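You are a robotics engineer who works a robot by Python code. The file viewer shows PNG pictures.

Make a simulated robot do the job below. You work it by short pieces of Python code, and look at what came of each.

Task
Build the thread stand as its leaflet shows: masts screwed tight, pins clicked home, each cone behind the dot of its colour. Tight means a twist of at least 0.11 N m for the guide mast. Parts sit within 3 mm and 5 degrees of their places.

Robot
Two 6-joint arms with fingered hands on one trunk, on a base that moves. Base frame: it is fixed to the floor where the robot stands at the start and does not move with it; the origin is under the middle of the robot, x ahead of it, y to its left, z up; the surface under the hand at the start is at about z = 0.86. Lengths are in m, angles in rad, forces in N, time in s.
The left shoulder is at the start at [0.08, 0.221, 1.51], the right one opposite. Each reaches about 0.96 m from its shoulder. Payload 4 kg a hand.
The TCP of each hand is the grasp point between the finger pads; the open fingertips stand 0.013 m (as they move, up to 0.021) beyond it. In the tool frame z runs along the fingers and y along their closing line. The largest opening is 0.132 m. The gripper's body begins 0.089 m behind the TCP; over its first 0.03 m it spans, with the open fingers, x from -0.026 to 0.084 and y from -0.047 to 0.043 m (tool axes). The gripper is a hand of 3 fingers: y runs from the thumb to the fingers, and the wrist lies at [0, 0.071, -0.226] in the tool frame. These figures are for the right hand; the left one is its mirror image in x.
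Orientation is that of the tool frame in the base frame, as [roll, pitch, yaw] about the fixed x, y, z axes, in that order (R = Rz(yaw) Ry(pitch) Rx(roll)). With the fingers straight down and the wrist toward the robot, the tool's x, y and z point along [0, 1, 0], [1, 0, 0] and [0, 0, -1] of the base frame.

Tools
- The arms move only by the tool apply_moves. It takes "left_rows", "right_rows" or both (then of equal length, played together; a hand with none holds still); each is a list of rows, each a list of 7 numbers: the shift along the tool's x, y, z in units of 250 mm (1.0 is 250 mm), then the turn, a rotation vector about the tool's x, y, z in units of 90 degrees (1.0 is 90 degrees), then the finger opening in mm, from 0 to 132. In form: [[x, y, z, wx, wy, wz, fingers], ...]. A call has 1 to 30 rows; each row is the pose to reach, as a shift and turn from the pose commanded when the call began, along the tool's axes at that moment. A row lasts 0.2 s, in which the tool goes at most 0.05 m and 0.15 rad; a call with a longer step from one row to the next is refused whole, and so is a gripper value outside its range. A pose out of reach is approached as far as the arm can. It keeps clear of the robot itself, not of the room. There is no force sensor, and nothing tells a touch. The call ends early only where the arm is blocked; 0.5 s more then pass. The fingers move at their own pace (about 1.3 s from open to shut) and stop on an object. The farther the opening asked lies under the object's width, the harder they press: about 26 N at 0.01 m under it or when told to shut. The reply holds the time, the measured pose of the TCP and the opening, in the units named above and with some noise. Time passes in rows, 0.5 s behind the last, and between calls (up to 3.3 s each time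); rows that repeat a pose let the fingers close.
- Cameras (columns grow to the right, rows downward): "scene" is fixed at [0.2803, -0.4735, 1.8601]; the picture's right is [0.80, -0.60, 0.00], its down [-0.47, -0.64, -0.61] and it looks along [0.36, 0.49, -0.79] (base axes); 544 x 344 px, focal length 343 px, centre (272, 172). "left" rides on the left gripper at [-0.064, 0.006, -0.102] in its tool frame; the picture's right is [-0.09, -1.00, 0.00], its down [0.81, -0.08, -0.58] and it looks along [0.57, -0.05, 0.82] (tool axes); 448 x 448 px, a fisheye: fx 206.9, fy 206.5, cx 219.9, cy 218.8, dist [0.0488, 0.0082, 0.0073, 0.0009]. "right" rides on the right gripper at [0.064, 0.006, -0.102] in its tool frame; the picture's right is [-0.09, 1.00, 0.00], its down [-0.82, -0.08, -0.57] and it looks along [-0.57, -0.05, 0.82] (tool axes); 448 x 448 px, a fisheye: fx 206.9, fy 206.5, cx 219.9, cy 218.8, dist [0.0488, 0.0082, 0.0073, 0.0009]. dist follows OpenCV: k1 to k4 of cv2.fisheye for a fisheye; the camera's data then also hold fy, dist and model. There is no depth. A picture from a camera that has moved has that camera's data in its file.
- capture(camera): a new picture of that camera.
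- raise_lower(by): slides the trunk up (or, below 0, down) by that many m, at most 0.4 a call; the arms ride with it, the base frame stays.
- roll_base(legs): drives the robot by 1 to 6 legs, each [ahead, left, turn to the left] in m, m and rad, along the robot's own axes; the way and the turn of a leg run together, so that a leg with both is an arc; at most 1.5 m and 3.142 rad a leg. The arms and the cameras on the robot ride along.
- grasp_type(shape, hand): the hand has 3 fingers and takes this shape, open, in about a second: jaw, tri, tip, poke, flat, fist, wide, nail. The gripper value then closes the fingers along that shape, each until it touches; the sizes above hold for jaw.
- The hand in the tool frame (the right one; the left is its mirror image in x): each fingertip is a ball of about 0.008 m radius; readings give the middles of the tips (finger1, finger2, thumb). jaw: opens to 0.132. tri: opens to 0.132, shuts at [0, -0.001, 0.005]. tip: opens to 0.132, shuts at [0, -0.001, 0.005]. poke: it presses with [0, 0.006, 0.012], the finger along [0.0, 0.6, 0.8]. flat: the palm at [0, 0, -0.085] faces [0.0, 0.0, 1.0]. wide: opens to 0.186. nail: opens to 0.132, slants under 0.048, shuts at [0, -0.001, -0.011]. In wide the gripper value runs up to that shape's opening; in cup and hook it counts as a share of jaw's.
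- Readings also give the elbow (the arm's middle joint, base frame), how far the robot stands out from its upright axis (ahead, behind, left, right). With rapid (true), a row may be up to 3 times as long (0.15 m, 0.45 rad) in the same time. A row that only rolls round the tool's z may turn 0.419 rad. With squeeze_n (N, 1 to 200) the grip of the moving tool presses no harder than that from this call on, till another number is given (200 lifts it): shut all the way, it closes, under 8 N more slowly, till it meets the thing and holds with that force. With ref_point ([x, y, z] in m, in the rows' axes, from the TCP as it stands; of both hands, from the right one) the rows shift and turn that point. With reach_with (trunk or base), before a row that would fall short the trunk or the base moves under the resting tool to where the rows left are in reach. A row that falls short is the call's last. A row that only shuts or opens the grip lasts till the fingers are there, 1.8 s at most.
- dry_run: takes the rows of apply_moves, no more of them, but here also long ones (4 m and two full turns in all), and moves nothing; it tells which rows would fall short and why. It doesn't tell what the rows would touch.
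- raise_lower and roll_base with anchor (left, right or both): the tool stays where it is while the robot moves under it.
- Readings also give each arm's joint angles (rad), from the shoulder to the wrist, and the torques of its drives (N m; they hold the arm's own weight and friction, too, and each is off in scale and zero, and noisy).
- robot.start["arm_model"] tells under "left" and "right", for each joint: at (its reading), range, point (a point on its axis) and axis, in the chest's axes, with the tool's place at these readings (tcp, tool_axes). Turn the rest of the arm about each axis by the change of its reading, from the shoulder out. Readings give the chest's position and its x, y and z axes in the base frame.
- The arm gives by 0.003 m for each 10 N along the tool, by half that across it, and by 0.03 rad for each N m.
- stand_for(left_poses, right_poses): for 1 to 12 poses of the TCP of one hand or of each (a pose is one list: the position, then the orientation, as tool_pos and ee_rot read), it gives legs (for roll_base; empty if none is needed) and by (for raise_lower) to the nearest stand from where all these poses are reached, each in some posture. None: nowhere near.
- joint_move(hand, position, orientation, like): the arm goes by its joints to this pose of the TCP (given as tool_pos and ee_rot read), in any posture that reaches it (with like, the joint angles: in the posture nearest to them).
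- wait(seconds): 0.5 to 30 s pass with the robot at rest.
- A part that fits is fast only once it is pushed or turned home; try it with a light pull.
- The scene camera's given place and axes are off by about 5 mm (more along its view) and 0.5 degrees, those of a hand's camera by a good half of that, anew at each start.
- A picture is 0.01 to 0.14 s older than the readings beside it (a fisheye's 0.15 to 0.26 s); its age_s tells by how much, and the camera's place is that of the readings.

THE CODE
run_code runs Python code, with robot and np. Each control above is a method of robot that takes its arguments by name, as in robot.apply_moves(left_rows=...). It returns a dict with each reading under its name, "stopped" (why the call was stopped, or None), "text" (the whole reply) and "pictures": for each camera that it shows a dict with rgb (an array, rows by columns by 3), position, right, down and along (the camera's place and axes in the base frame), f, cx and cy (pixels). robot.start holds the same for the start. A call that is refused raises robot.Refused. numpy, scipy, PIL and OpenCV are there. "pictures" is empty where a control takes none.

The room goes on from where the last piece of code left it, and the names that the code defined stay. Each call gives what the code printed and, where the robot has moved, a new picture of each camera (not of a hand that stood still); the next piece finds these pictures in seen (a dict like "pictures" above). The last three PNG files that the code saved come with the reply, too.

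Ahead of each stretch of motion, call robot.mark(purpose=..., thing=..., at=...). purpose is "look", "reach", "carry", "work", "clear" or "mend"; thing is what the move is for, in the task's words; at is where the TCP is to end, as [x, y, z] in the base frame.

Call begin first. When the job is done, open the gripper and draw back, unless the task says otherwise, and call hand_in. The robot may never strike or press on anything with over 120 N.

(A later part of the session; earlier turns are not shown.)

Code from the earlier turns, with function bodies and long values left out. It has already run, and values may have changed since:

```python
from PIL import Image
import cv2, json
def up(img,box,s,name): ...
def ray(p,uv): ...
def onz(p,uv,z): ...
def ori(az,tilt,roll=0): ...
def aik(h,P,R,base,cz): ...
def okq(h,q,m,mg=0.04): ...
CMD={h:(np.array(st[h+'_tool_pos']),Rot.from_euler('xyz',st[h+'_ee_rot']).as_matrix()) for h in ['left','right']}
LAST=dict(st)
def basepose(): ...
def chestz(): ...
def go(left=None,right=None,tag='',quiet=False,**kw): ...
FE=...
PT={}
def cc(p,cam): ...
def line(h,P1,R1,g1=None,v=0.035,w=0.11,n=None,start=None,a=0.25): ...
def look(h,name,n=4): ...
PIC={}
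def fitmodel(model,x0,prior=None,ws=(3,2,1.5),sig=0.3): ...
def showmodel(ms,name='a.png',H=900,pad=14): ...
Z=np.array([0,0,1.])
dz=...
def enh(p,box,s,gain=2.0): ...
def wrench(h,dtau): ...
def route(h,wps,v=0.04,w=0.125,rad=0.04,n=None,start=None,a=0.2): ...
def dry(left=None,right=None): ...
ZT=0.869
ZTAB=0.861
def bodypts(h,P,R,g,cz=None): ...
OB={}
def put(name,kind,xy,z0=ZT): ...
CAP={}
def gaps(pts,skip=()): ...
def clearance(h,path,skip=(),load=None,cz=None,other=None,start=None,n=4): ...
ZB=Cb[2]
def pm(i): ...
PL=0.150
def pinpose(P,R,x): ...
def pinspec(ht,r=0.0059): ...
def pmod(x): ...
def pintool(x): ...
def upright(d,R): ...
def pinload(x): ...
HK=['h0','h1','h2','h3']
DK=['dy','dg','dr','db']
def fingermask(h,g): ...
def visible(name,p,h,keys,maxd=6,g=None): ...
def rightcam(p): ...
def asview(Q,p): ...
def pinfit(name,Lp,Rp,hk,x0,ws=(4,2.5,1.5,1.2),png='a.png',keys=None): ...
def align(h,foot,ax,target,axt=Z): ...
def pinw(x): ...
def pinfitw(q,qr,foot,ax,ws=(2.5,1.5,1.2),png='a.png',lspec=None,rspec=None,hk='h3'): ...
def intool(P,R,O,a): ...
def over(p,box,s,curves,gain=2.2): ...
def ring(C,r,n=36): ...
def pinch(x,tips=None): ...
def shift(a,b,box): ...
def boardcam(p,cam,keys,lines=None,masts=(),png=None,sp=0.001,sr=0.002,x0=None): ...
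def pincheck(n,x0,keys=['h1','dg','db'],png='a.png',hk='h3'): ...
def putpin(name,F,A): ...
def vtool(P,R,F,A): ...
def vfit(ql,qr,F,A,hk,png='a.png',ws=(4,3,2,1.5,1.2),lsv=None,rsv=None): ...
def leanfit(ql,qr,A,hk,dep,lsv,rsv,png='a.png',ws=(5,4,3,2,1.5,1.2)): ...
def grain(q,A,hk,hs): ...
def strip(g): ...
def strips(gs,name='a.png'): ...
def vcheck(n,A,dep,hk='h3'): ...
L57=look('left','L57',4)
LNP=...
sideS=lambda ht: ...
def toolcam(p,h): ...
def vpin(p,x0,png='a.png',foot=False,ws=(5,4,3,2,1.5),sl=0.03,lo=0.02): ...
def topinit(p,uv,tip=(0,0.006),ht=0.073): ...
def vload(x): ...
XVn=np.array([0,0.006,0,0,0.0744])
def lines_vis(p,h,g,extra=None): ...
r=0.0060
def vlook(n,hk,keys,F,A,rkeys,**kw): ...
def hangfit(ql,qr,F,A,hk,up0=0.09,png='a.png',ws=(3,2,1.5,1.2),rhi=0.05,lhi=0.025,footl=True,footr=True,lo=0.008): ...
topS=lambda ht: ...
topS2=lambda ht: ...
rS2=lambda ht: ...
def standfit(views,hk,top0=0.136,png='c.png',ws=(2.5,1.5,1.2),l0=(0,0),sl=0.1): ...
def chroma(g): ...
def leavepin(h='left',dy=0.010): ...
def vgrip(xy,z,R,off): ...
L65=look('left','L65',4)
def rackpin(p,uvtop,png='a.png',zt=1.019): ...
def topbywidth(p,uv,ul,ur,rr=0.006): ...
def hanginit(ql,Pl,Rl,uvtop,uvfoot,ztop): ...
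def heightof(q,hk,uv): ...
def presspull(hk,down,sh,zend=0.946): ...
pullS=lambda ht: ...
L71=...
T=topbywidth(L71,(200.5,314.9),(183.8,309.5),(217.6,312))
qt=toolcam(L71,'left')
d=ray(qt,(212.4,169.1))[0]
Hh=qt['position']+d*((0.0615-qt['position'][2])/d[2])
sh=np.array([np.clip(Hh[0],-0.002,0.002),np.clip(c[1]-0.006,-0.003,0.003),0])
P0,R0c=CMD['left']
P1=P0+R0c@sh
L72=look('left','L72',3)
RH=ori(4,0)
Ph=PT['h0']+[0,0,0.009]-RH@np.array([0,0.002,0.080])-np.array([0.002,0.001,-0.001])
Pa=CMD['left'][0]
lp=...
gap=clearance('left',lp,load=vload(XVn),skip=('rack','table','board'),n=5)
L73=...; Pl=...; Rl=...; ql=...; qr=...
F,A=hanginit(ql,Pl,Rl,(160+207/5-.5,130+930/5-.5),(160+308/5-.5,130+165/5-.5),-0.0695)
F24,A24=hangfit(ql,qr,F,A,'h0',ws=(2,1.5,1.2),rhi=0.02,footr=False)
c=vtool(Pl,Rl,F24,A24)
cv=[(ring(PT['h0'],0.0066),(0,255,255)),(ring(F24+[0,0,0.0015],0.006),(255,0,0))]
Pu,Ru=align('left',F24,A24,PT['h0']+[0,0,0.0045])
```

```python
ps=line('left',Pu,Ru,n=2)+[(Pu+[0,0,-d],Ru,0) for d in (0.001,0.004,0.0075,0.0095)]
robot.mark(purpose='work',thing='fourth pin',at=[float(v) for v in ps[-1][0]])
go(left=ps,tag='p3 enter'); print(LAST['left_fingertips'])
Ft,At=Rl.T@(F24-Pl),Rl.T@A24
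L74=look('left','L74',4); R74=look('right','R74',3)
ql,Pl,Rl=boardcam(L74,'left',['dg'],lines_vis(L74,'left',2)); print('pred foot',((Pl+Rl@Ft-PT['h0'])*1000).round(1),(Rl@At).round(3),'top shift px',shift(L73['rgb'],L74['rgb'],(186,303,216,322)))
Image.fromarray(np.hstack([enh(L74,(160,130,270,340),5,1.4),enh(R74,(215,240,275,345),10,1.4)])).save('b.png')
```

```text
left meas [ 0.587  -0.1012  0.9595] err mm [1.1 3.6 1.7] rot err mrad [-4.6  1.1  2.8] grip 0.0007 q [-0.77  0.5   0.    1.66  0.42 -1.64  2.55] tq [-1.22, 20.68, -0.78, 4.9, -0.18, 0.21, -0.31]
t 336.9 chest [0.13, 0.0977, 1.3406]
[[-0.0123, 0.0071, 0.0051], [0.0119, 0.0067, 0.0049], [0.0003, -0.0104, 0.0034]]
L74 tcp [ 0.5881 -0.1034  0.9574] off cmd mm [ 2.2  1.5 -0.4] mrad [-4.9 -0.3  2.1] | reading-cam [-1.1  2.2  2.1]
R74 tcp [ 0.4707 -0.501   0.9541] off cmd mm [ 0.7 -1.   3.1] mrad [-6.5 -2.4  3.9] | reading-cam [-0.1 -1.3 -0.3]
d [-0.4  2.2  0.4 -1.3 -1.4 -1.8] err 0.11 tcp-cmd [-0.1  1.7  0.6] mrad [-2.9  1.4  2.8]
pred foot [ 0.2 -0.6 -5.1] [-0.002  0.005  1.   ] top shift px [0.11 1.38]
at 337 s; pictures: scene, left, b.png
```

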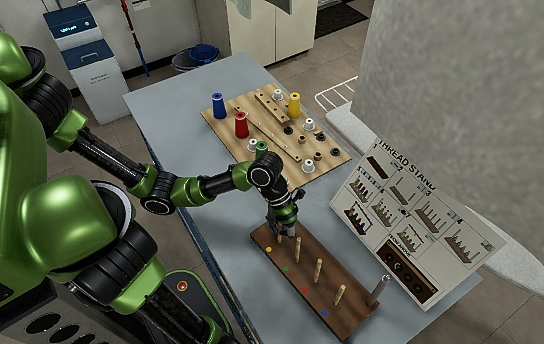

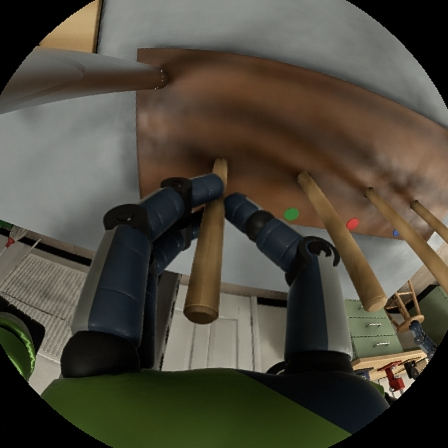

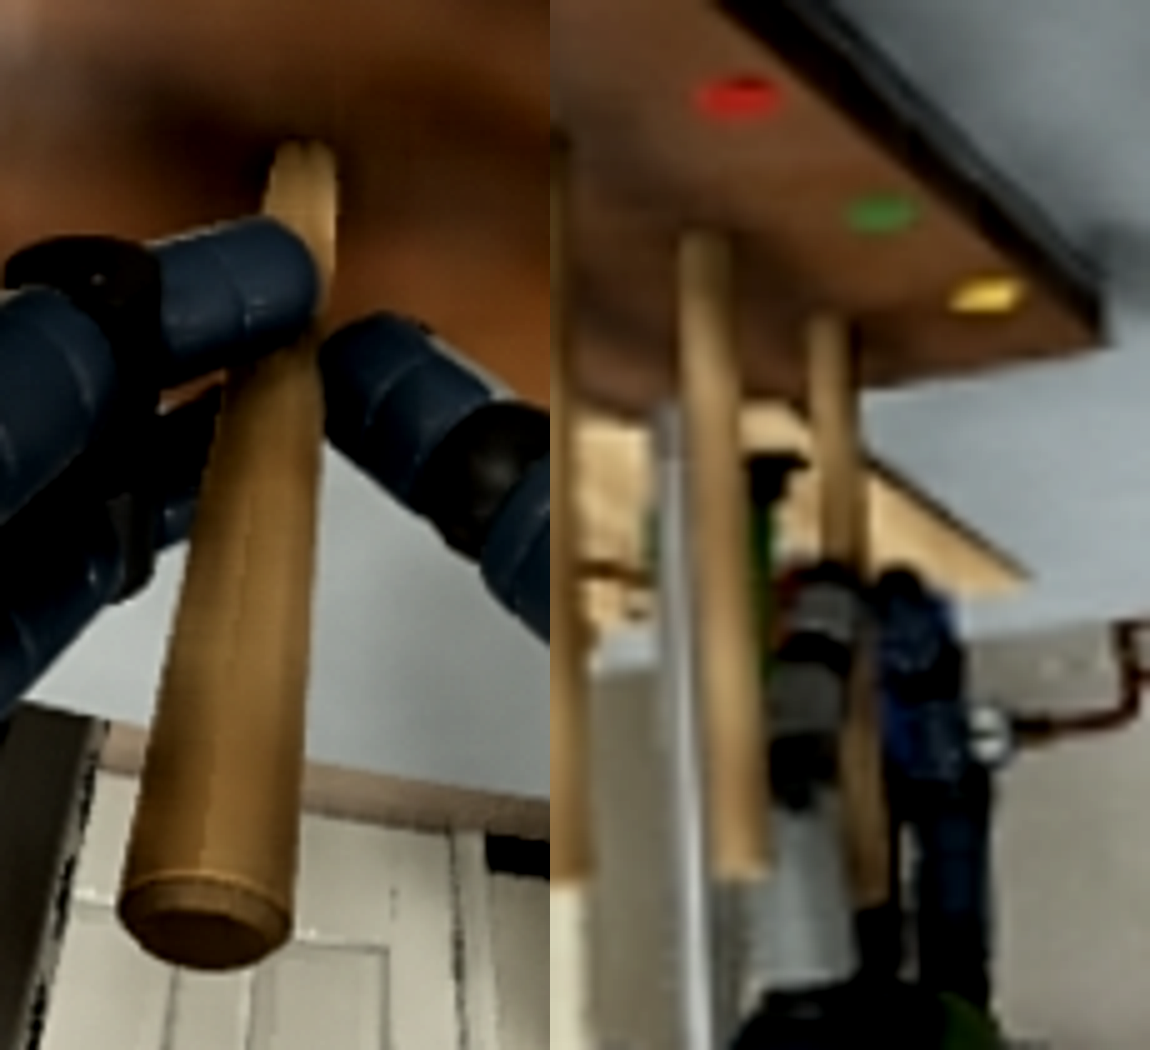

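```python
TQ0=np.array(LAST['left_joint torques'])
pr_,pu_=presspull('h0',0.051,CMD['left'][1]@np.array([0,-0.0045,0])*[1,1,0])
gap=clearance('left',pr_+pu_,n=3)
if gap>0.006:
    robot.mark(purpose='work',thing='fourth pin',at=[float(v) for v in pr_[-1][0]])
    go(left=pr_,tag='p3 press'); print(LAST['left_fingertips'],wrench('left',np.array(LAST['left_joint torques'])-TQ0)[0].round(1))
    robot.mark(purpose='work',thing='fourth pin',at=[float(v) for v in pu_[-1][0]])
    go(left=pu_,tag='p3 pull'); print(LAST['left_fingertips'],wrench('left',np.array(LAST['left_joint torques'])-TQ0)[0].round(1))
    L75=look('left','L75',4); R75=look('right','R75',4)
    ql,Pl,Rl=boardcam(L75,'left',[],lines_vis(L75,'left',2)); qr,Pr,Rr=boardcam(R75,'right',DK,LNP)
    Image.fromarray(np.hstack([enh(L75,(150,130,270,360),4,1.4),enh(R75,(210,235,270,350),8,1.4)])).save('b.png')
    x=standfit([(ql,pullS),(qr,lambda ht:[('s',0.006,r,0.02,r,1,8),('s',0.006,r,0.02,r,-1,8)])],'h0',0.138,ws=(5,4,3,2,1.5),l0=(0,0.0),sl=0.02)
    a=np.r_[x[:2],1]; a/=np.linalg.norm(a); vtool(Pl,Rl,PT['h0']+a*(x[2]-PL),a)
```

```text
left gaps mm [('mast1', 11, 6), ('p2', 11, 5), ('board', 11, 6)]
left meas [ 0.5887 -0.1079  0.9108] err mm [2.4 1.4 4. ] rot err mrad [0.5 0.5 0.8] grip 0.0 q [-0.77  0.46  0.    1.57  0.41 -1.52  2.51] tq [0.15, 15.7, -0.77, 3.73, -0.55, 0.16, -0.37]
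t 338.6 chest [0.1291, 0.0974, 1.3398]
[[-0.0124, 0.0043, 0.0043], [0.012, 0.0022, 0.0046], [0.0002, -0.0076, 0.0026]] [ 0.3  2.9 -5.2 -0.5 -0.1  0. ]
left meas [ 0.5878 -0.1126  0.9427] err mm [ 2.5  1.3 -3.3] rot err mrad [-1.9  4.9 -0.2] grip 0.0 q [-0.76  0.48  0.    1.64  0.45 -1.56  2.54] tq [-1.43, 25.76, -0.97, 7.0, 0.11, 0.42, -0.21]
t 340.0 chest [0.1312, 0.0976, 1.3399]
[[-0.0124, 0.0043, 0.0043], [0.0122, 0.004, 0.0045], [-0.0003, -0.0055, 0.0027]] [ 0.2 -0.8  7.2  0.2  0.1  0. ]
L75 tcp [ 0.5884 -0.1124  0.9443] off cmd mm [ 3.2  1.5 -1.7] mrad [-2.4  4.3  0.4] | reading-cam [-0.6 -0.2 -1.6]
R75 tcp [ 0.4711 -0.5011  0.954 ] off cmd mm [ 1.1 -1.1  3. ] mrad [-6.3 -2.   4. ] | reading-cam [-0.1 -1.3 -0.3]
d [-0.1  0.4  3.4 -0.2 -0.8 -1.6] err 0.09 tcp-cmd [ 0.8  1.3 -4.2] mrad [-0.9  4.8  1.3]
d [ 0.4 -1.  -1.1 -0.6  0.7 -0.8] err 0.1 tcp-cmd [ 0.1 -2.2  2.7] mrad [-5.9 -2.5  5. ]
h0 lean mrad [ -3.8 -12.5] height 137.68 sd [1.99 0.21 0.1 ] 0.17
at tips x,y mm [-0.5 12.5] top [  0.3  11.5 -78.6] foot [-1.1 13.4 71.4]
at 340 s; pictures: scene, left, b.png, c.png
```

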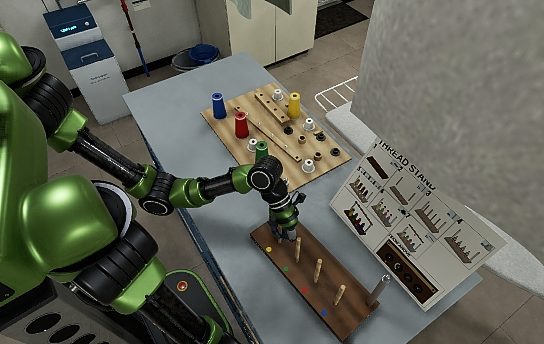

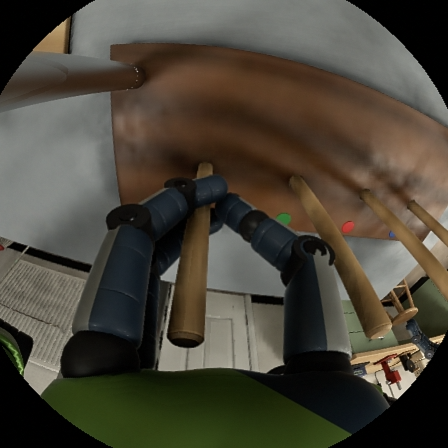

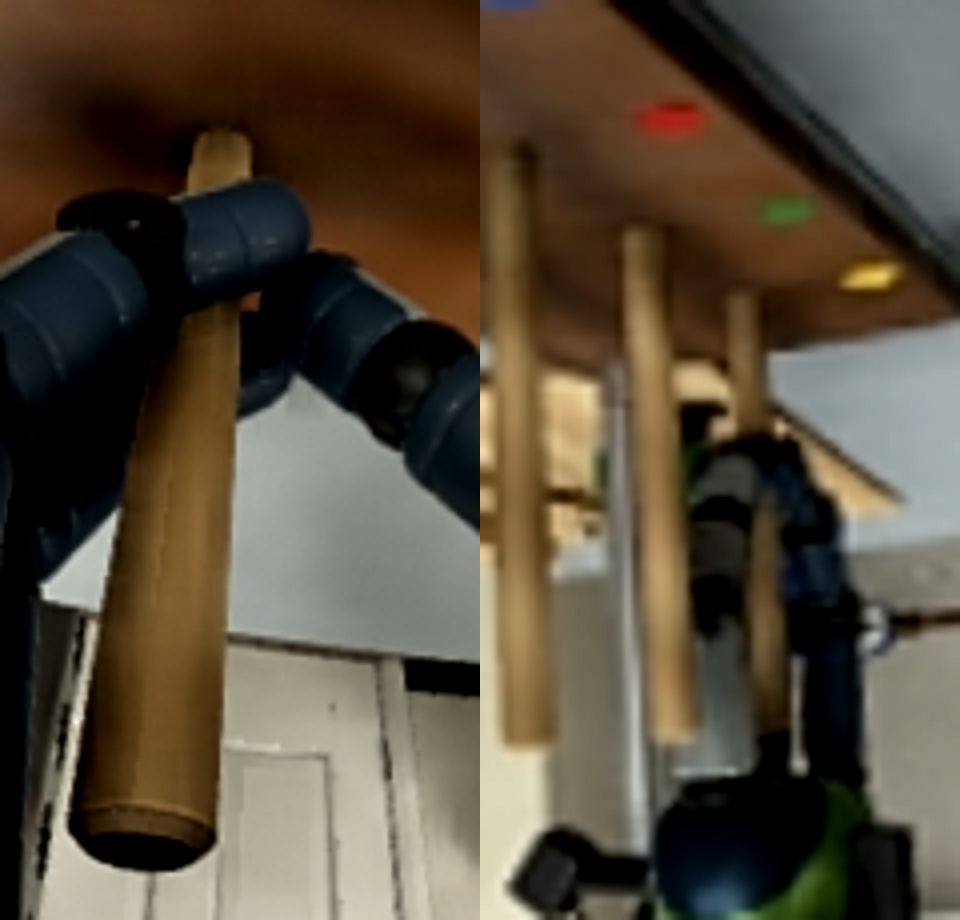

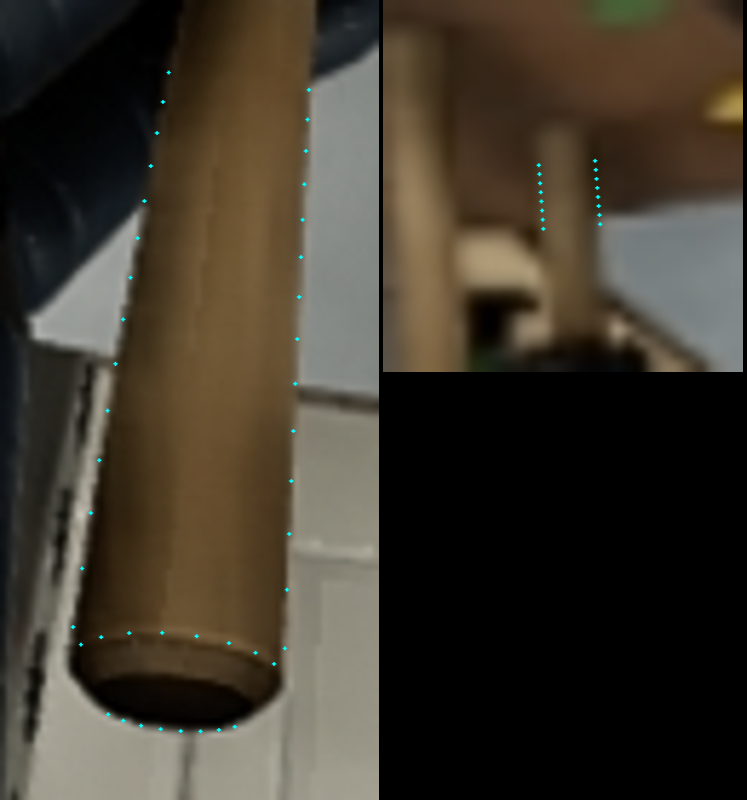

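```python
put('p3','pin',PT['h0'],ZB-0.012)
print({k:(v.round(4).tolist(),FE.get(k)) for k,v in PT.items() if k not in HK+DK}); print(CAP if 'CAP' in globals() else None, ZT, ZTAB)
Image.fromarray(np.hstack([enh(L57,(255,97,325,167),9,1.2),enh(L65,(250,35,320,105),9,1.2)])).save('a.png')
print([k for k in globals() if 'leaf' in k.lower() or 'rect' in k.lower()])
up(PIC['L48']['rgb'],(45,0,280,150),6,'b.png')
up(PIC['L42']['rgb'],(25,0,290,140),6,'c.png')
```

```text
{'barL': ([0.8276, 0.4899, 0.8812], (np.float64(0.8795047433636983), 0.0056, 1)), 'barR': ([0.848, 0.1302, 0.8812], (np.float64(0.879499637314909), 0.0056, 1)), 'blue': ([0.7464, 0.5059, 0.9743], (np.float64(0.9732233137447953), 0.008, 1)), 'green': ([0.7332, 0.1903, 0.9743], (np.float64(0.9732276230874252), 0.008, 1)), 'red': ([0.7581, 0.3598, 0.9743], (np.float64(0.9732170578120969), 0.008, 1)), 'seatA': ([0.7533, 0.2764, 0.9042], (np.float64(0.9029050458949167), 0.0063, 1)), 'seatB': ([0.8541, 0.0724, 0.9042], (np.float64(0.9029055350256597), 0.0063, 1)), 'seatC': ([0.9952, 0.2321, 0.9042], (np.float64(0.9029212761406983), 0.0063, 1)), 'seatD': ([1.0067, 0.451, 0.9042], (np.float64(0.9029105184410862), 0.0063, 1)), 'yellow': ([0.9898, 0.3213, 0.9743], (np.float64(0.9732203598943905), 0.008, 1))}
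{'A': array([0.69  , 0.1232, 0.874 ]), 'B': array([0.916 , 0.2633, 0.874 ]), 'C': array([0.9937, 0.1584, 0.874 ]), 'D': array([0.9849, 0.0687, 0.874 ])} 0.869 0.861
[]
at 340 s; pictures: a.png, b.png, c.png
```

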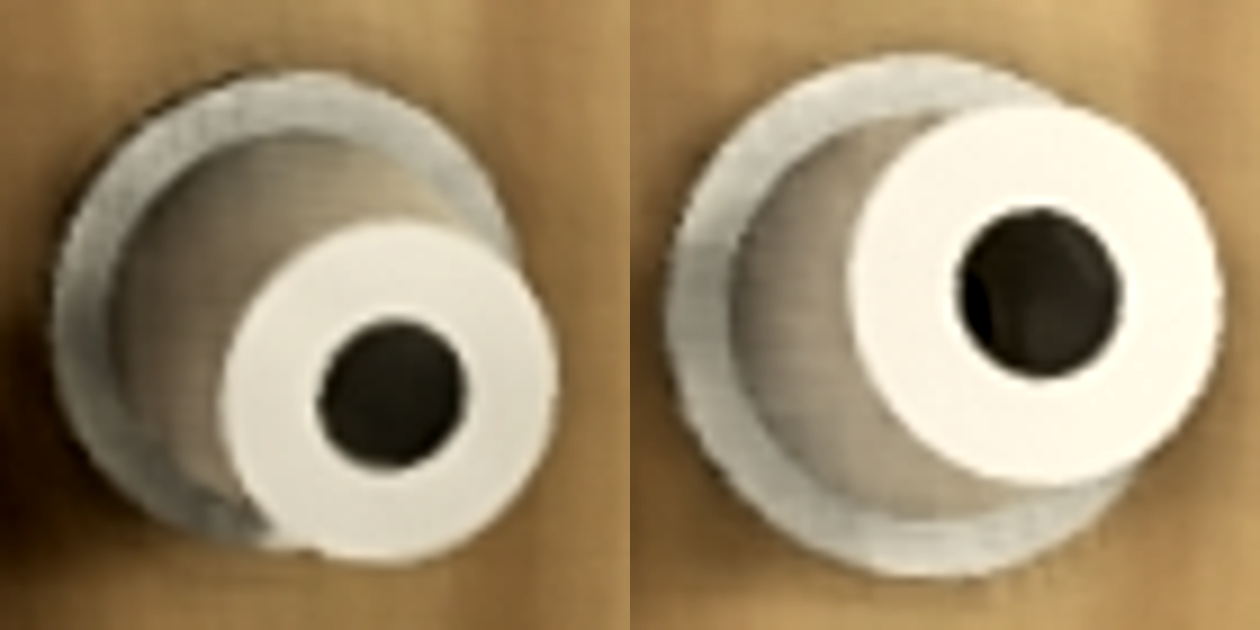

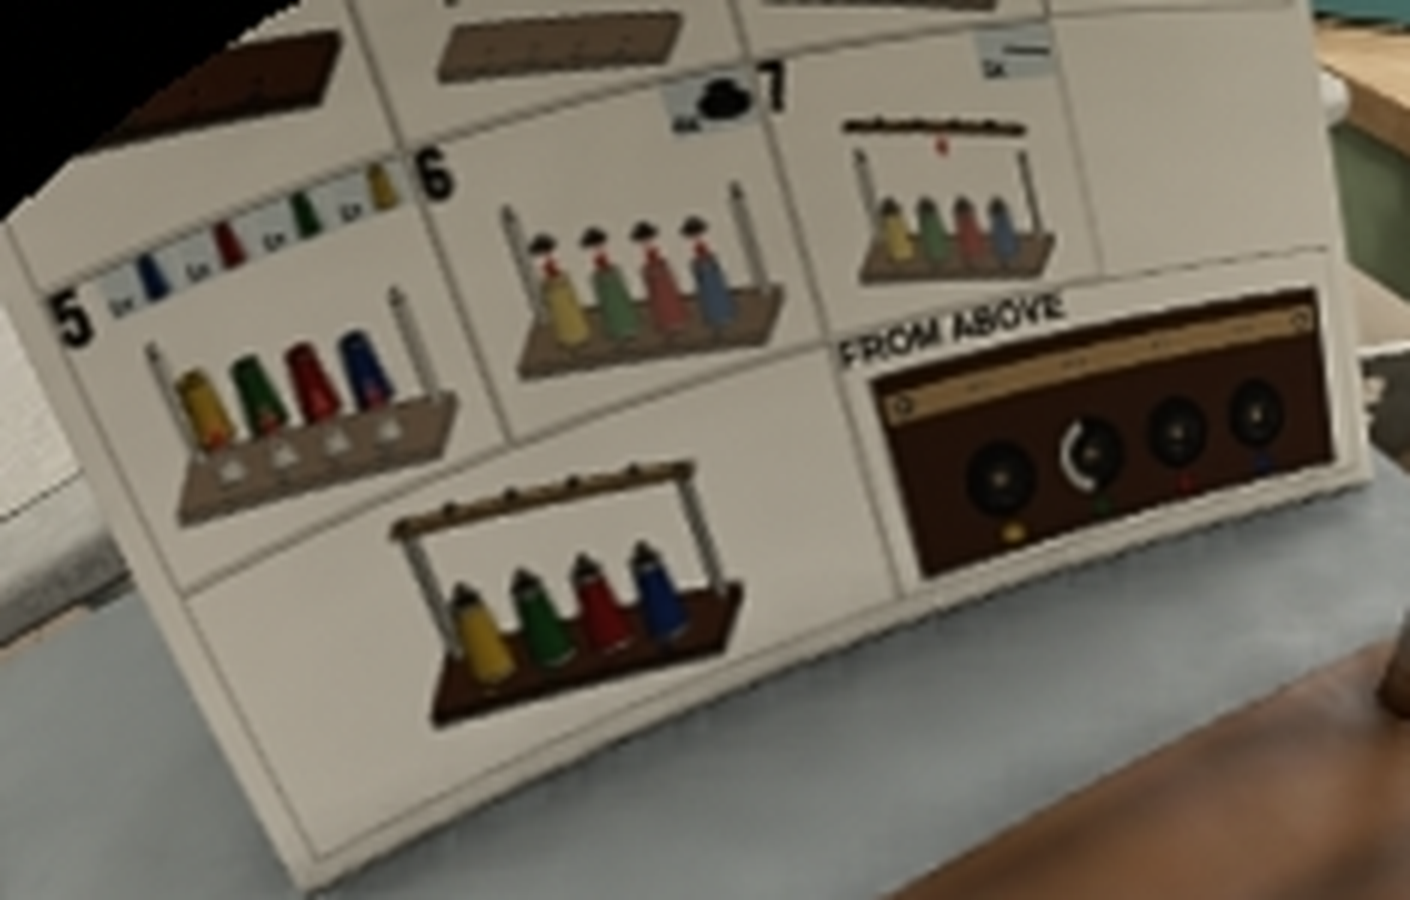

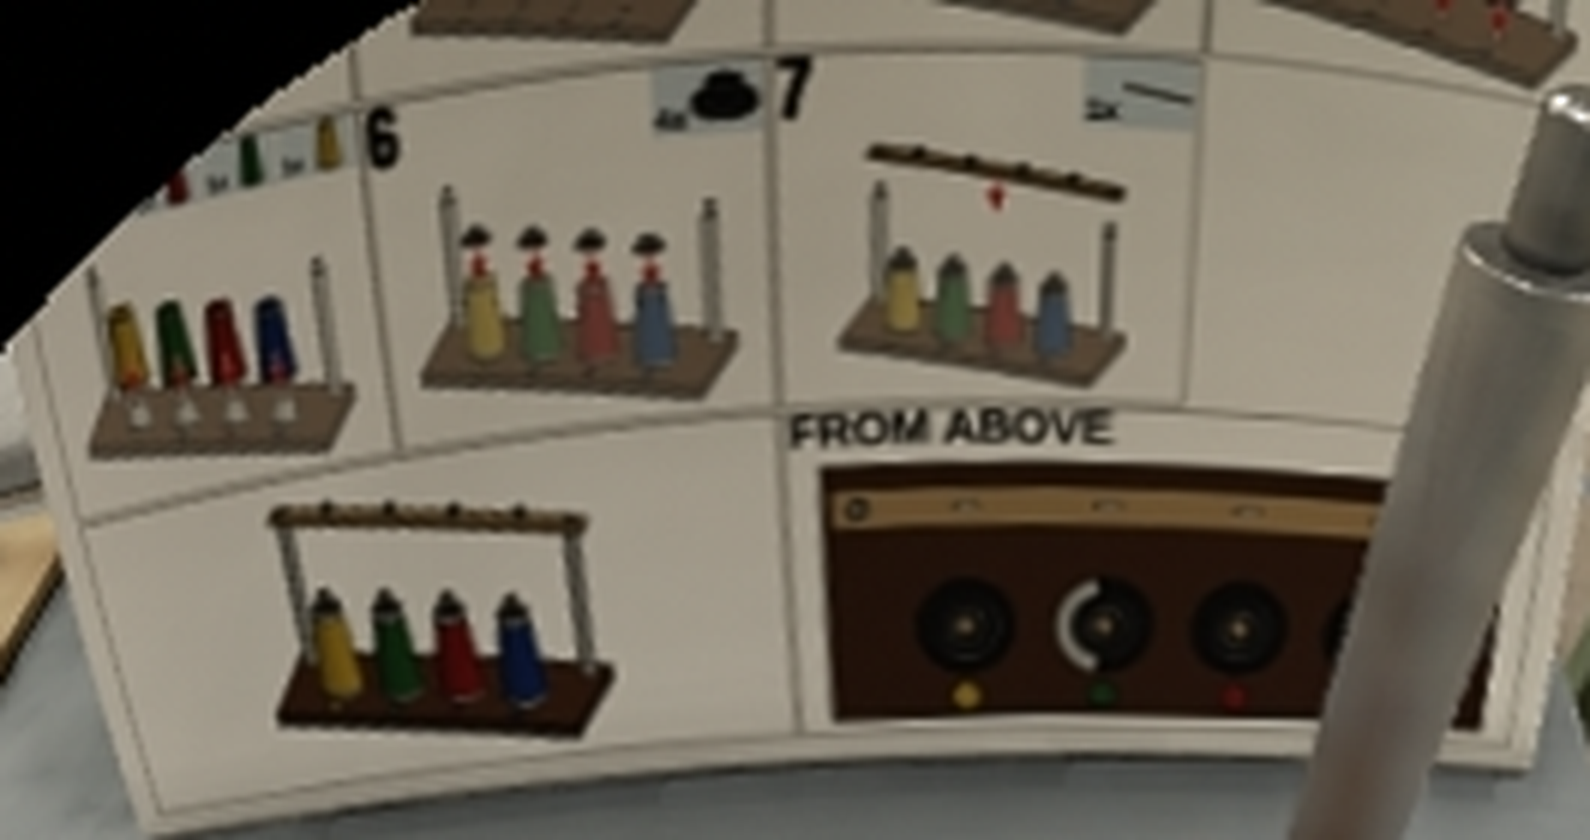

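```python
qs=[cc(L57,'left'),cc(L65,'left')]
def m(x):
    o=[]
    for i,q in enumerate(qs):
        O=np.r_[x[2*i:2*i+2],0.8692]
        o.append((q,O,Z,[('c',0.035,x[4],0,340,18),('c',0.035,x[5],0,330,12),('c',x[8],x[6],-70,70,12),('c',x[8],x[7],-100,100,14)]))
    return o
x0=np.r_[onz(qs[0],(255+390/9-.5,97+392/9-.5),0.9042)[0][:2],onz(qs[1],(250+(1037-630)/9-.5,35+293/9-.5),0.9042)[0][:2],0.0145,0.0064,0.017,0.022,0.004]
x,sd,e=fitmodel(m,x0,ws=(2.5,1.5,1.2)); print((x*1000).round(2),(sd*1000).round(2),e); showmodel(m(x),'a.png',H=600)
def sgrip(C,R,h=0.023,y=0.0005): return np.array([C[0],C[1],C[2]+h])-R@np.array([0,y,0.0045])
for s in 'BACD':
    C=np.r_[PT['seat'+s][:2],0.8692]; o=[]
    for az in range(-60,91,15):
        R_=ori(az,50); Pp=sgrip(C,R_); qq,m_,e=aik('left',Pp,R_,basepose(),chestz())
        gp=min(gaps(bodypts('left',Pp+Z*dz,R_,50),('seat'+s,'table')).items().__iter__(),key=lambda kv:kv[1]) if False else min((min(gaps(bodypts('left',Pp+Z*dz,R_,50),('seat'+s,'table')).items(),key=lambda kv:kv[1]) for dz in (0,0.03,0.06)),key=lambda kv:kv[1])
        o.append(f"{az}:{gp[0]} {gp[1]*1000:.0f}{'' if okq('left',qq,m_) else ' X'}")
    print(s,' | '.join(o))
for hk,pk in zip(('h3','h2','h1','h0'),('p0','p1','p2','p3')):
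    o=[]
    for az in range(-45,31,15):
        R_=ori(az,50); Pp=sgrip(PT[hk],R_); qq,m_,e=aik('left',Pp,R_,basepose(),chestz()); q2,m2,e=aik('left',Pp+Z*0.155,R_,basepose(),chestz())
        gp=min((min(gaps(bodypts('left',Pp+Z*dz,R_,46),(pk,'board','table')).items(),key=lambda kv:kv[1]) for dz in (0,0.05,0.1,0.15)),key=lambda kv:kv[1])
        o.append(f"{az}:{gp[0]} {gp[1]*1000:.0f}{'' if okq('left',qq,m_) and okq('left',q2,m2) else ' X'}")
    print(hk,' | '.join(o))
```

```text
[1007.44  451.17 1004.53  450.87   14.6     6.39   18.41   23.64    4.83] [0.06 0.06 0.05 0.05 0.05 0.05 0.08 0.06 0.4 ] 0.14384044558236408
B -60:cup2 11 | -45:green -10 | -30:green -15 | -15:green -10 | 0:bar -1 | 15:bar 8 | 30:mast1 4 | 45:mast1 -36 | 60:mast1 -38 X | 75:mast1 -27 X | 90:leaflet -39 X
A -60:red -15 X | -45:red -12 | -30:red -11 | -15:red -3 | 0:green -0 | 15:green -10 | 30:green -12 | 45:green -18 | 60:green -30 | 75:green -37 X | 90:green -34 X
C -60:yellow -26 X | -45:yellow -12 X | -30:yellow -12 X | -15:yellow -3 | 0:yellow 5 | 15:rest2 6 | 30:rest2 7 | 45:rest2 9 | 60:rest2 14 X | 75:cup1 12 X | 90:cup1 10 X
D -60:rack 2 X | -45:rack 4 X | -30:rack 7 X | -15:rack 14 X | 0:rack 5 X | 15:rack -2 | 30:rack -4 | 45:rack -7 | 60:yellow -8 | 75:yellow -29 X | 90:yellow -28 X
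h3 -45:p1 -9 | -30:p1 0 | -15:p1 10 | 0:p1 18 | 15:p1 25 X | 30:p1 35 X
h2 -45:p2 -9 | -30:p2 0 | -15:p2 10 | 0:p2 18 | 15:p0 13 X | 30:p0 1 X
h1 -45:p3 -9 | -30:p3 0 | -15:p3 10 | 0:p3 18 | 15:p1 13 | 30:p1 1 X
h0 -45:mast1 28 | -30:mast1 36 | -15:p2 33 | 0:p2 22 | 15:p2 13 | 30:p2 1 X
at 340 s; pictures: a.png
```

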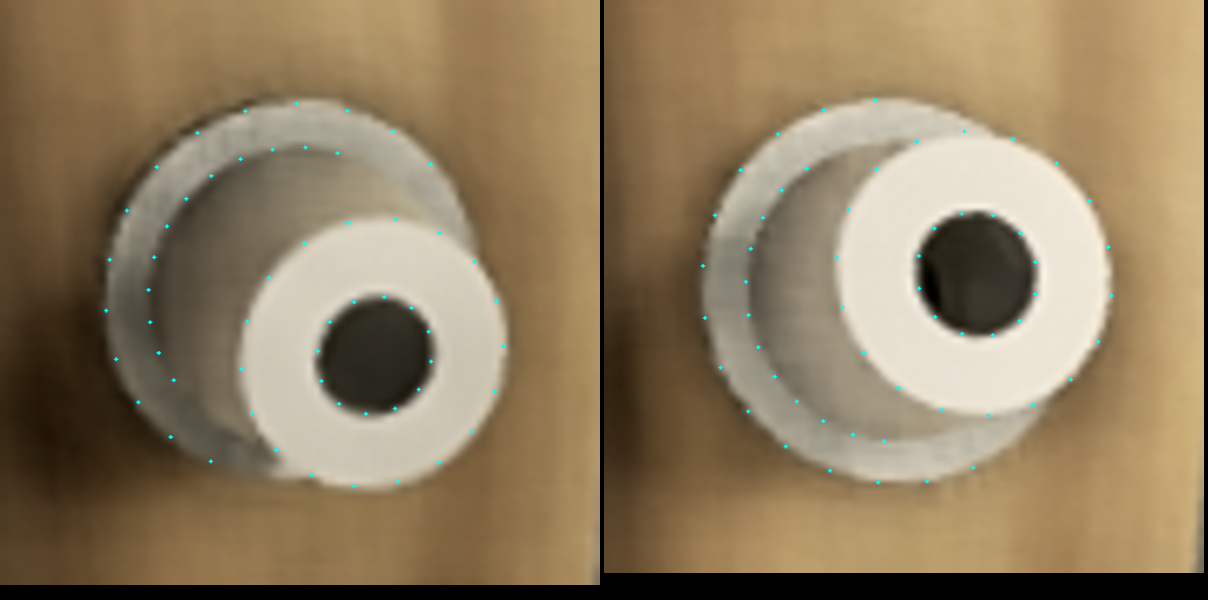

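```python
def scan(C,skip,tl,azs,g=46,h=0.025,dzs=(0,0.03,0.06),top=6,grip=None):
    o=[]
    for az in azs:
        R_=ori(az,tl); Pp=sgrip(C,R_,h); ok=all(okq('left',*aik('left',Pp+Z*dz,R_,basepose(),chestz())[:2]) for dz in (dzs[0],dzs[-1])); qq,m_,e=aik('left',Pp,R_,basepose(),chestz())
        gp=min((min(gaps(bodypts('left',Pp+Z*dz,R_,g),skip).items(),key=lambda kv:kv[1]) for dz in dzs),key=lambda kv:kv[1])
        if ok: o.append((gp[1],f"{az}:{gp[0]} {gp[1]*1000:.0f} q7={qq[6]:.1f} m={m_*1000:.0f}"))
    return ' | '.join(s for _,s in sorted(o,reverse=True)[:top])
for tl in (40,30,15,0,-15,-27):
    print('--- tilt',tl)
    for s in 'BACD': print(s,scan(np.r_[PT['seat'+s][:2],0.8692],('seat'+s,'table'),tl,range(-180,180,10),top=4))
    for hk,pk in zip(('h3','h2','h0'),('p0','p1','p3')): print(hk,scan(PT[hk],(pk,'board','table'),tl,range(-180,180,10),dzs=(0,0.05,0.1,0.15),top=4))
```

```text
--- tilt 40
B -60:cup2 12 q7=0.5 m=29 | -50:bar 11 q7=0.7 m=54 | 30:bar 10 q7=2.4 m=110 | 20:bar 10 q7=2.1 m=121
A 0:green 1 q7=1.3 m=242 | 150:green 0 q7=-2.1 m=6 | -10:red -0 q7=1.2 m=228 | -20:red -5 q7=1.0 m=210
C 50:rest2 14 q7=2.6 m=12 | 40:rest2 12 q7=2.2 m=26 | 30:rest2 10 q7=1.9 m=35 | 20:rest2 9 q7=1.6 m=39
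D 10:rack 6 q7=0.9 m=7 | 20:rack 3 q7=1.1 m=18 | 30:rack 0 q7=1.4 m=23 | 40:rack -2 q7=1.6 m=23
h3 0:p1 17 q7=2.6 m=33 | -10:p1 11 q7=2.3 m=49 | -20:p1 6 q7=2.0 m=60 | -30:p1 -1 q7=1.7 m=66
h2 0:p2 17 q7=2.5 m=102 | 10:p0 15 q7=2.8 m=83 | -10:p2 11 q7=2.2 m=117 | -20:p2 6 q7=2.0 m=126
h0 -20:p2 35 q7=1.8 m=244 | -30:mast1 33 q7=1.6 m=243 | -40:mast1 29 q7=1.4 m=236 | -10:p2 27 q7=2.1 m=240
--- tilt 30
B 50:bar 14 q7=2.8 m=78 | 80:mast1 11 q7=-2.8 m=19 | -50:cup2 11 q7=0.8 m=39 | 40:bar 11 q7=2.6 m=92
A 0:green 0 q7=1.5 m=226 | 150:green 0 q7=-2.2 m=44 | 30:green -1 q7=2.0 m=242 | -10:red -1 q7=1.3 m=213
C 50:rest2 15 q7=2.5 m=6 | 40:rest2 13 q7=2.2 m=15 | 30:rest2 11 q7=1.9 m=20 | 20:rest2 9 q7=1.6 m=20
D 40:rack 1 q7=1.6 m=5
h3 10:p1 19 q7=2.9 m=15 | 0:p1 14 q7=2.6 m=29 | -10:p1 10 q7=2.3 m=40 | -20:p1 7 q7=2.0 m=46
h2 0:p2 14 q7=2.5 m=98 | 10:p0 13 q7=2.7 m=85 | -10:p2 10 q7=2.2 m=107 | -20:p2 7 q7=2.0 m=112
h0 -20:p2 33 q7=1.9 m=231 | -30:mast1 31 q7=1.7 m=227 | -40:mast1 27 q7=1.6 m=219 | -10:p2 25 q7=2.1 m=230
--- tilt 15
B 80:cup2 13 q7=-2.9 m=45 | 50:bar 12 q7=2.8 m=74 | -40:bar 10 q7=1.1 m=21 | 90:cup2 10 q7=-2.6 m=31
A 60:green 20 q7=2.7 m=212 | 70:green 19 q7=2.9 m=206 | 50:green 18 q7=2.5 m=215 | 40:red 17 q7=2.3 m=215
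C 
D 
h3 10:p1 14 q7=2.7 m=9 | 0:p1 11 q7=2.5 m=13 | -10:p1 11 q7=2.2 m=15 | -30:p1 6 q7=1.8 m=9
h2 0:p2 12 q7=2.5 m=80 | -10:p2 11 q7=2.3 m=81 | 50:p0 10 q7=-2.8 m=36 | 10:p0 10 q7=2.7 m=76
h0 -20:p2 29 q7=2.0 m=196 | -10:p2 22 q7=2.2 m=201 | -30:mast1 21 q7=1.9 m=188 | 0:p2 15 q7=2.4 m=203
--- tilt 0
B 140:cup2 18 q7=-1.8 m=15 | 130:cup2 13 q7=-1.9 m=26 | 80:cup2 13 q7=-2.9 m=62 | 50:bar 11 q7=2.7 m=60
A 50:red 19 q7=2.5 m=186 | 120:green 19 q7=-2.5 m=186 | 110:red 17 q7=-2.7 m=192 | 60:red 14 q7=2.7 m=192
C 
D 
h3 
h2 -40:p2 25 q7=1.7 m=11 | 50:p2 22 q7=-2.8 m=59 | -30:p2 17 q7=1.9 m=23 | -20:p2 12 q7=2.1 m=33
h0 90:p2 35 q7=-2.3 m=161 | 100:mast1 35 q7=-2.2 m=151 | 80:mast1 32 q7=-2.5 m=170 | 70:mast1 20 q7=-2.6 m=177
--- tilt -15
B 140:cup2 18 q7=-1.7 m=67 | 150:bar 16 q7=-1.6 m=57 | 130:cup2 14 q7=-1.9 m=75 | 80:cup2 12 q7=-2.9 m=69
A 120:red 14 q7=-2.5 m=215 | 130:red 11 q7=-2.3 m=215 | 140:red 5 q7=-2.1 m=212 | 110:red 4 q7=-2.7 m=212
C 
D 
h3 50:p1 4 q7=-2.7 m=8 | 60:p1 2 q7=-2.5 m=13 | 70:p1 2 q7=-2.2 m=15 | 80:p1 -9 q7=-2.0 m=13
h2 10:p2 12 q7=2.6 m=27 | 0:p2 12 q7=2.4 m=12 | 140:p2 12 q7=-1.1 m=23 | 130:p2 10 q7=-1.3 m=37
h0 100:mast1 23 q7=-2.1 m=198 | 90:mast1 20 q7=-2.2 m=202 | 110:mast1 19 q7=-1.9 m=191 | 120:mast1 18 q7=-1.8 m=182
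--- tilt -27
B 140:cup2 18 q7=-1.7 m=101 | 150:bar 14 q7=-1.5 m=93 | 130:cup2 14 q7=-1.8 m=106 | 60:bar 12 q7=2.8 m=30
A -180:green 2 q7=-1.4 m=207 | 170:red -1 q7=-1.5 m=220 | 120:red -2 q7=-2.5 m=228 | 130:red -3 q7=-2.3 m=235
C 140:yellow 2 q7=-1.8 m=14 | 130:yellow 1 q7=-2.0 m=12 | 150:yellow -1 q7=-1.5 m=12 | 120:yellow -1 q7=-2.3 m=6
D 
h3 50:p1 -6 q7=-2.8 m=14 | 120:p1 -9 q7=-1.2 m=18 | 60:p1 -14 q7=-2.6 m=27 | 110:p1 -18 q7=-1.4 m=29
h2 140:p2 5 q7=-1.1 m=56 | 130:p2 -3 q7=-1.2 m=73 | 50:p2 -6 q7=-2.9 m=75 | 120:p2 -9 q7=-1.4 m=87
h0 130:mast1 24 q7=-1.5 m=204 | 120:mast1 17 q7=-1.6 m=215 | 100:mast1 15 q7=-2.0 m=226 | 110:mast1 14 q7=-1.8 m=223
at 340 s; pictures: none, as the robot has not moved
```

```python
def put(name,kind,xy,z0=ZT):
    x,y=xy[:2]
    OB[name]={'cone':[(x,y,0.028-0.008*t/4,z0+0.021*t,z0+0.021*(t+1)) for t in range(5)],'seat':[(x,y,0.0236,z0,z0+0.005),(x,y,0.0184,z0,z0+0.015),(x,y,0.017,z0,z0+0.025),(x,y,0.0158,z0,z0+0.035)],'cap':[(x,y,0.018,z0,z0+0.006),(x,y,0.0105,z0,z0+0.017)],
      'pin':[(x,y,0.006,z0,z0+0.15)],'mast':[(x,y,0.009,z0,z0+0.205)],'cup':[(x,y,0.015,z0,z0+0.019)]}[kind]
for s in 'ABCD': put('seat'+s,'seat',PT['seat'+s])
print(OB['rack'][:3],OB['bar'][:2])
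TS=44; OFFT=np.array([0.0012,0.0015,-0.002]); ZT=0.8692
def seatpick(s,az,tl=TS): R_=ori(az,tl); return sgrip(np.r_[PT['seat'+s][:2],ZT],R_)-OFFT,R_
Pg,Rg=seatpick('B',25)
l0,Pc=leavepin()
l0+=[(Pc+[-0.004,0,0.044],RH,38),(Pc+[-0.014,0.001,0.076],RH,38)]
lp=route('left',[(Pc+[-0.028,0.012,0.105],ori(4,4),40),((0.56,0.0,1.06),ori(8,16),44),((0.66,0.09,1.06),ori(15,30),48),(Pg+[-0.05,-0.005,0.11],Rg,48),(Pg+[-0.003,0,0.035],Rg,48),(Pg,Rg,48)],v=0.04,w=0.125,rad=0.025,start=l0[-1],a=0.22)
gap=clearance('left',l0[2:]+lp,start=l0[1],n=7); print(len(lp))
if gap>0.002 and dry(l0+lp):
    robot.mark(purpose='clear',thing='fourth pin',at=[float(v) for v in l0[-1][0]])
    go(left=l0,tag='release p3',quiet=True)
    robot.mark(purpose='reach',thing='first seat',at=[float(v) for v in Pg])
    go(left=lp,tag='to seatB')
    L76=look('left','L76',4); R76=look('right','R76',6)
    up(L76['rgb'],(140,130,300,290),6,'a.png'); up(R76['rgb'],(170,225,270,345),7,'b.png')
```

```text
[(np.float64(0.9457), np.float64(0.49770000000000003), 0.021, 0.869, 0.89), (np.float64(0.9447866666666667), np.float64(0.48518000000000006), 0.021, 0.869, 0.89), (np.float64(0.9438733333333333), np.float64(0.47266), 0.021, 0.869, 0.89)] [(np.float64(0.8277162116717836), np.float64(0.4892043053150619), 0.011, 0.869, 0.892), (np.float64(0.8284043766241297), np.float64(0.4768155718818019), 0.011, 0.869, 0.892)]
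left gaps mm [('seatB', 6, 19), ('p3', 8, 0), ('p2', 8, 0), ('table', 9, 19), ('bar', 11, 19), ('mast1', 26, 0), ('cup2', 43, 19)]
17
left rows 22 bad 0 max step [0.0378 0.0859]
['every row is in reach']
left meas [0.8502 0.0726 0.8963] err mm [-0.1  3.5 -1.1] rot err mrad [-2.5  4.3  2.8] grip 0.0474 q [-0.48  0.43  0.    1.39 -0.05 -0.83  2.22] tq [-0.93, 23.32, -1.09, 7.09, -0.4, 0.73, -0.38]
t 345.6 chest [0.1314, 0.0981, 1.3399]
L76 tcp [0.853  0.0715 0.8953] off cmd mm [ 2.7  2.4 -2.1] mrad [-2.4  5.5  2.3] | reading-cam [-2.8  1.1  1. ]
R76 tcp [ 0.471  -0.501   0.9539] off cmd mm [ 1.  -1.   2.9] mrad [-6.4 -2.   3.9] | reading-cam [-0.1 -1.4 -0.2]
at 346 s; pictures: scene, left, a.png, b.png
```

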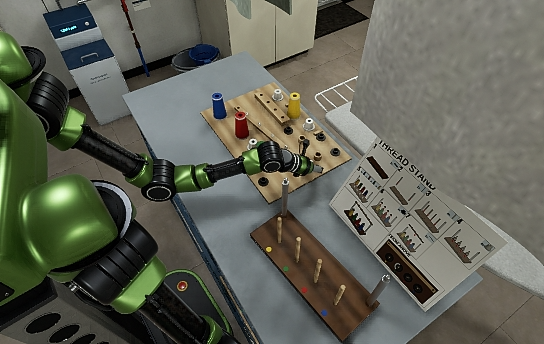

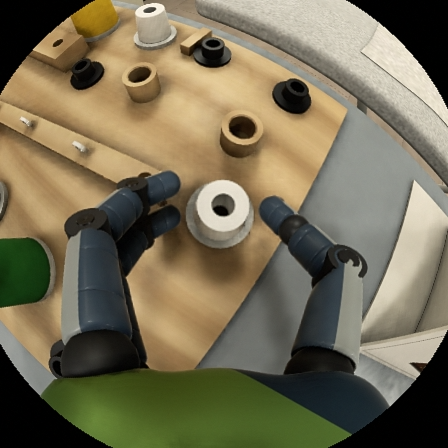

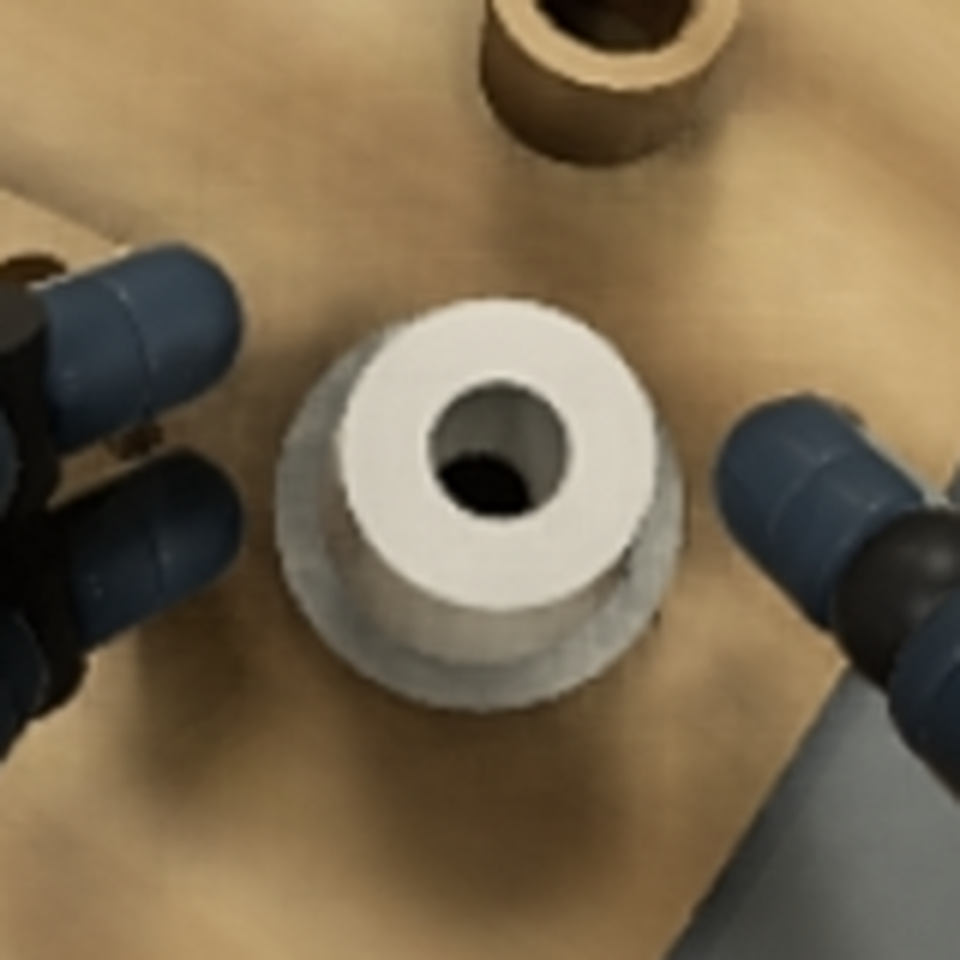

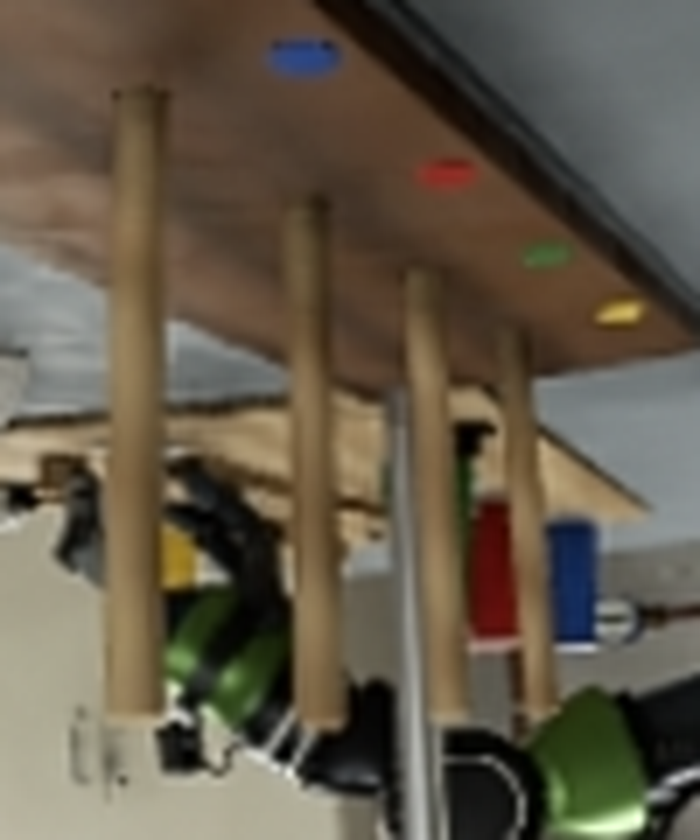

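```python
def seatspec(full=True,a=100):
    return [('c',0.035,0.0146,0,345,24),('c',0.035,0.0064,0,330,12),('c',0.0048,0.0236,-a,a,20)]
def seatfit(q,O0,A0,png='a.png',ws=(4,3,2,1.5,1.2),spec=None,axp=None,extra=None):
    """seat's bottom centre and axis, in q's frame"""
    spec=spec or seatspec(); e1=np.cross(A0,[0.3,1,0.1]); e1/=np.linalg.norm(e1); e2=np.cross(A0,e1)
    def pose(x):
        a=A0+x[3]*e1+x[4]*e2; a/=np.linalg.norm(a); return x[:3]-a*0.02,a
    def m(x):
        O,a=pose(x); return [(q,O,a,spec)]+([(q2,O,a,s2) for q2,s2 in extra] if extra else [])
    x,sd,e=fitmodel(m,np.r_[O0+A0*0.02,0,0],prior=lambda x:x[3:]/(axp or 0.2),ws=ws); O,a=pose(x)
    if png: showmodel(m(x),png,H=600,pad=10)
    print('sd',(sd*1000).round(2),'err',round(e,2)); return O,a
def seatinit(qt,uv,A0,ztop=None,dist=0.111):
    T=qt['position']+ray(qt,uv)[0]*dist; return T-A0*0.035
def whitetop(p):
    """centre and radius (px) of the bright top face nearest the grip"""
    g=p['rgb'].astype(float); mn=g.min(2); box=(slice(160,260),slice(175,270)); th=np.percentile(mn[box],88)-22
    m=np.zeros(mn.shape,np.uint8); m[box]=mn[box]>th; n,lab,st,ce=cv2.connectedComponentsWithStats(m); k=1+st[1:,4].argmax()
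    cs,_=cv2.findContours((lab==k).astype(np.uint8),cv2.RETR_EXTERNAL,cv2.CHAIN_APPROX_NONE); (u,v),rr=cv2.minEnclosingCircle(cs[0]); return np.array([u,v]),rr
def seatcorr(p,png='a.png'):
    P,R=p['tcp']; qt=toolcam(p,'left'); A0=R.T@Z; uv,rr=whitetop(p); print('top px',uv.round(1),round(rr,1))
    O,a=seatfit(qt,seatinit(qt,uv,A0,dist=0.0146*207/(rr+0.3)),A0,png=png,axp=0.01)
    want=np.array([0,0.0005,0.0045])-A0*0.023; d=R@(O-want); print('seat bottom in tool',(O*1000).round(1),'shift needed (world mm)',(d*1000).round(1),'tilt',((R@a)[:2]*1000).round(1)); return d,O,a
d,Os,As=seatcorr(L76)
```

```text
top px [222.5 205.5] 26.1
sd [0.13 0.04 0.18 2.89 2.64] err 0.08
seat bottom in tool [17.5 -0.4 19.5] shift needed (world mm) [-1.7 -1.8  0.1] tilt [ 1.6 -2.2]
at 346 s; pictures: a.png
```

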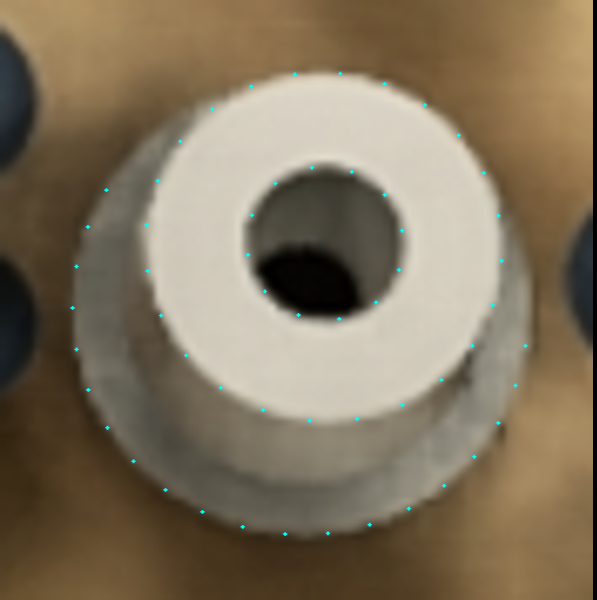

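```python
P0,R0c=CMD['left']; P1=P0+d+[0,0,0.0005]
robot.mark(purpose='reach',thing='first seat',at=[float(v) for v in P1])
go(left=[(P1,R0c,37),(P1,R0c,0)],tag='grip seatB',squeeze_n=6); print(LAST['left_fingertips'])
L77=look('left','L77',4); up(L77['rgb'],(140,130,300,290),6,'b.png')
def seatspec(a=55): return [('c',0.035,0.0146,-60,60,10),('c',0.035,0.0146,120,240,10),('c',0.035,0.0146,65,115,4),('c',0.035,0.0064,0,330,12),('c',0.0048,0.0236,-a,a,16)]
def seathand(p,O0,A0,png='a.png'):
    qt=toolcam(p,'left'); uv,rr=whitetop(p); O,a=seatfit(qt,seatinit(qt,uv,A0,dist=np.linalg.norm(O0+A0*0.035-qt['position'])),A0,png=png)
    print('seat bottom in tool',(O*1000).round(1),'lean in hand',np.degrees([np.arctan2(-a[0],-a[2]),np.arcsin(a[1])]).round(1),'world tilt mrad',((p['tcp'][1]@a)[:2]*1000).round(1)); return O,a
Os,As=seathand(L77,Os,As)
```

```text
left meas [0.85   0.0696 0.8959] err mm [ 1.4  2.3 -2.1] rot err mrad [-4.4  3.4  2.8] grip 0.0259 q [-0.49  0.43  0.    1.39 -0.05 -0.83  2.22] tq [-1.03, 23.07, -0.96, 7.08, -0.5, 0.68, -0.32]
t 347.6 chest [0.1313, 0.0981, 1.3398]
[[-0.0119, 0.0204, 0.0046], [0.0125, 0.0206, 0.0054], [-0.0002, -0.0211, 0.004]]
L77 tcp [0.8511 0.0695 0.8951] off cmd mm [ 2.5  2.2 -2.9] mrad [-3.2  4.6  0.3] | reading-cam [-1.1  0.1  0.8]
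sd [0.14 0.06 0.19 2.89 4.34] err 0.05
seat bottom in tool [13.7  1.8 19.4] lean in hand [42.8  0.1] world tilt mrad [-15.7  -4.2]
at 348 s; pictures: scene, left, b.png, a.png
```

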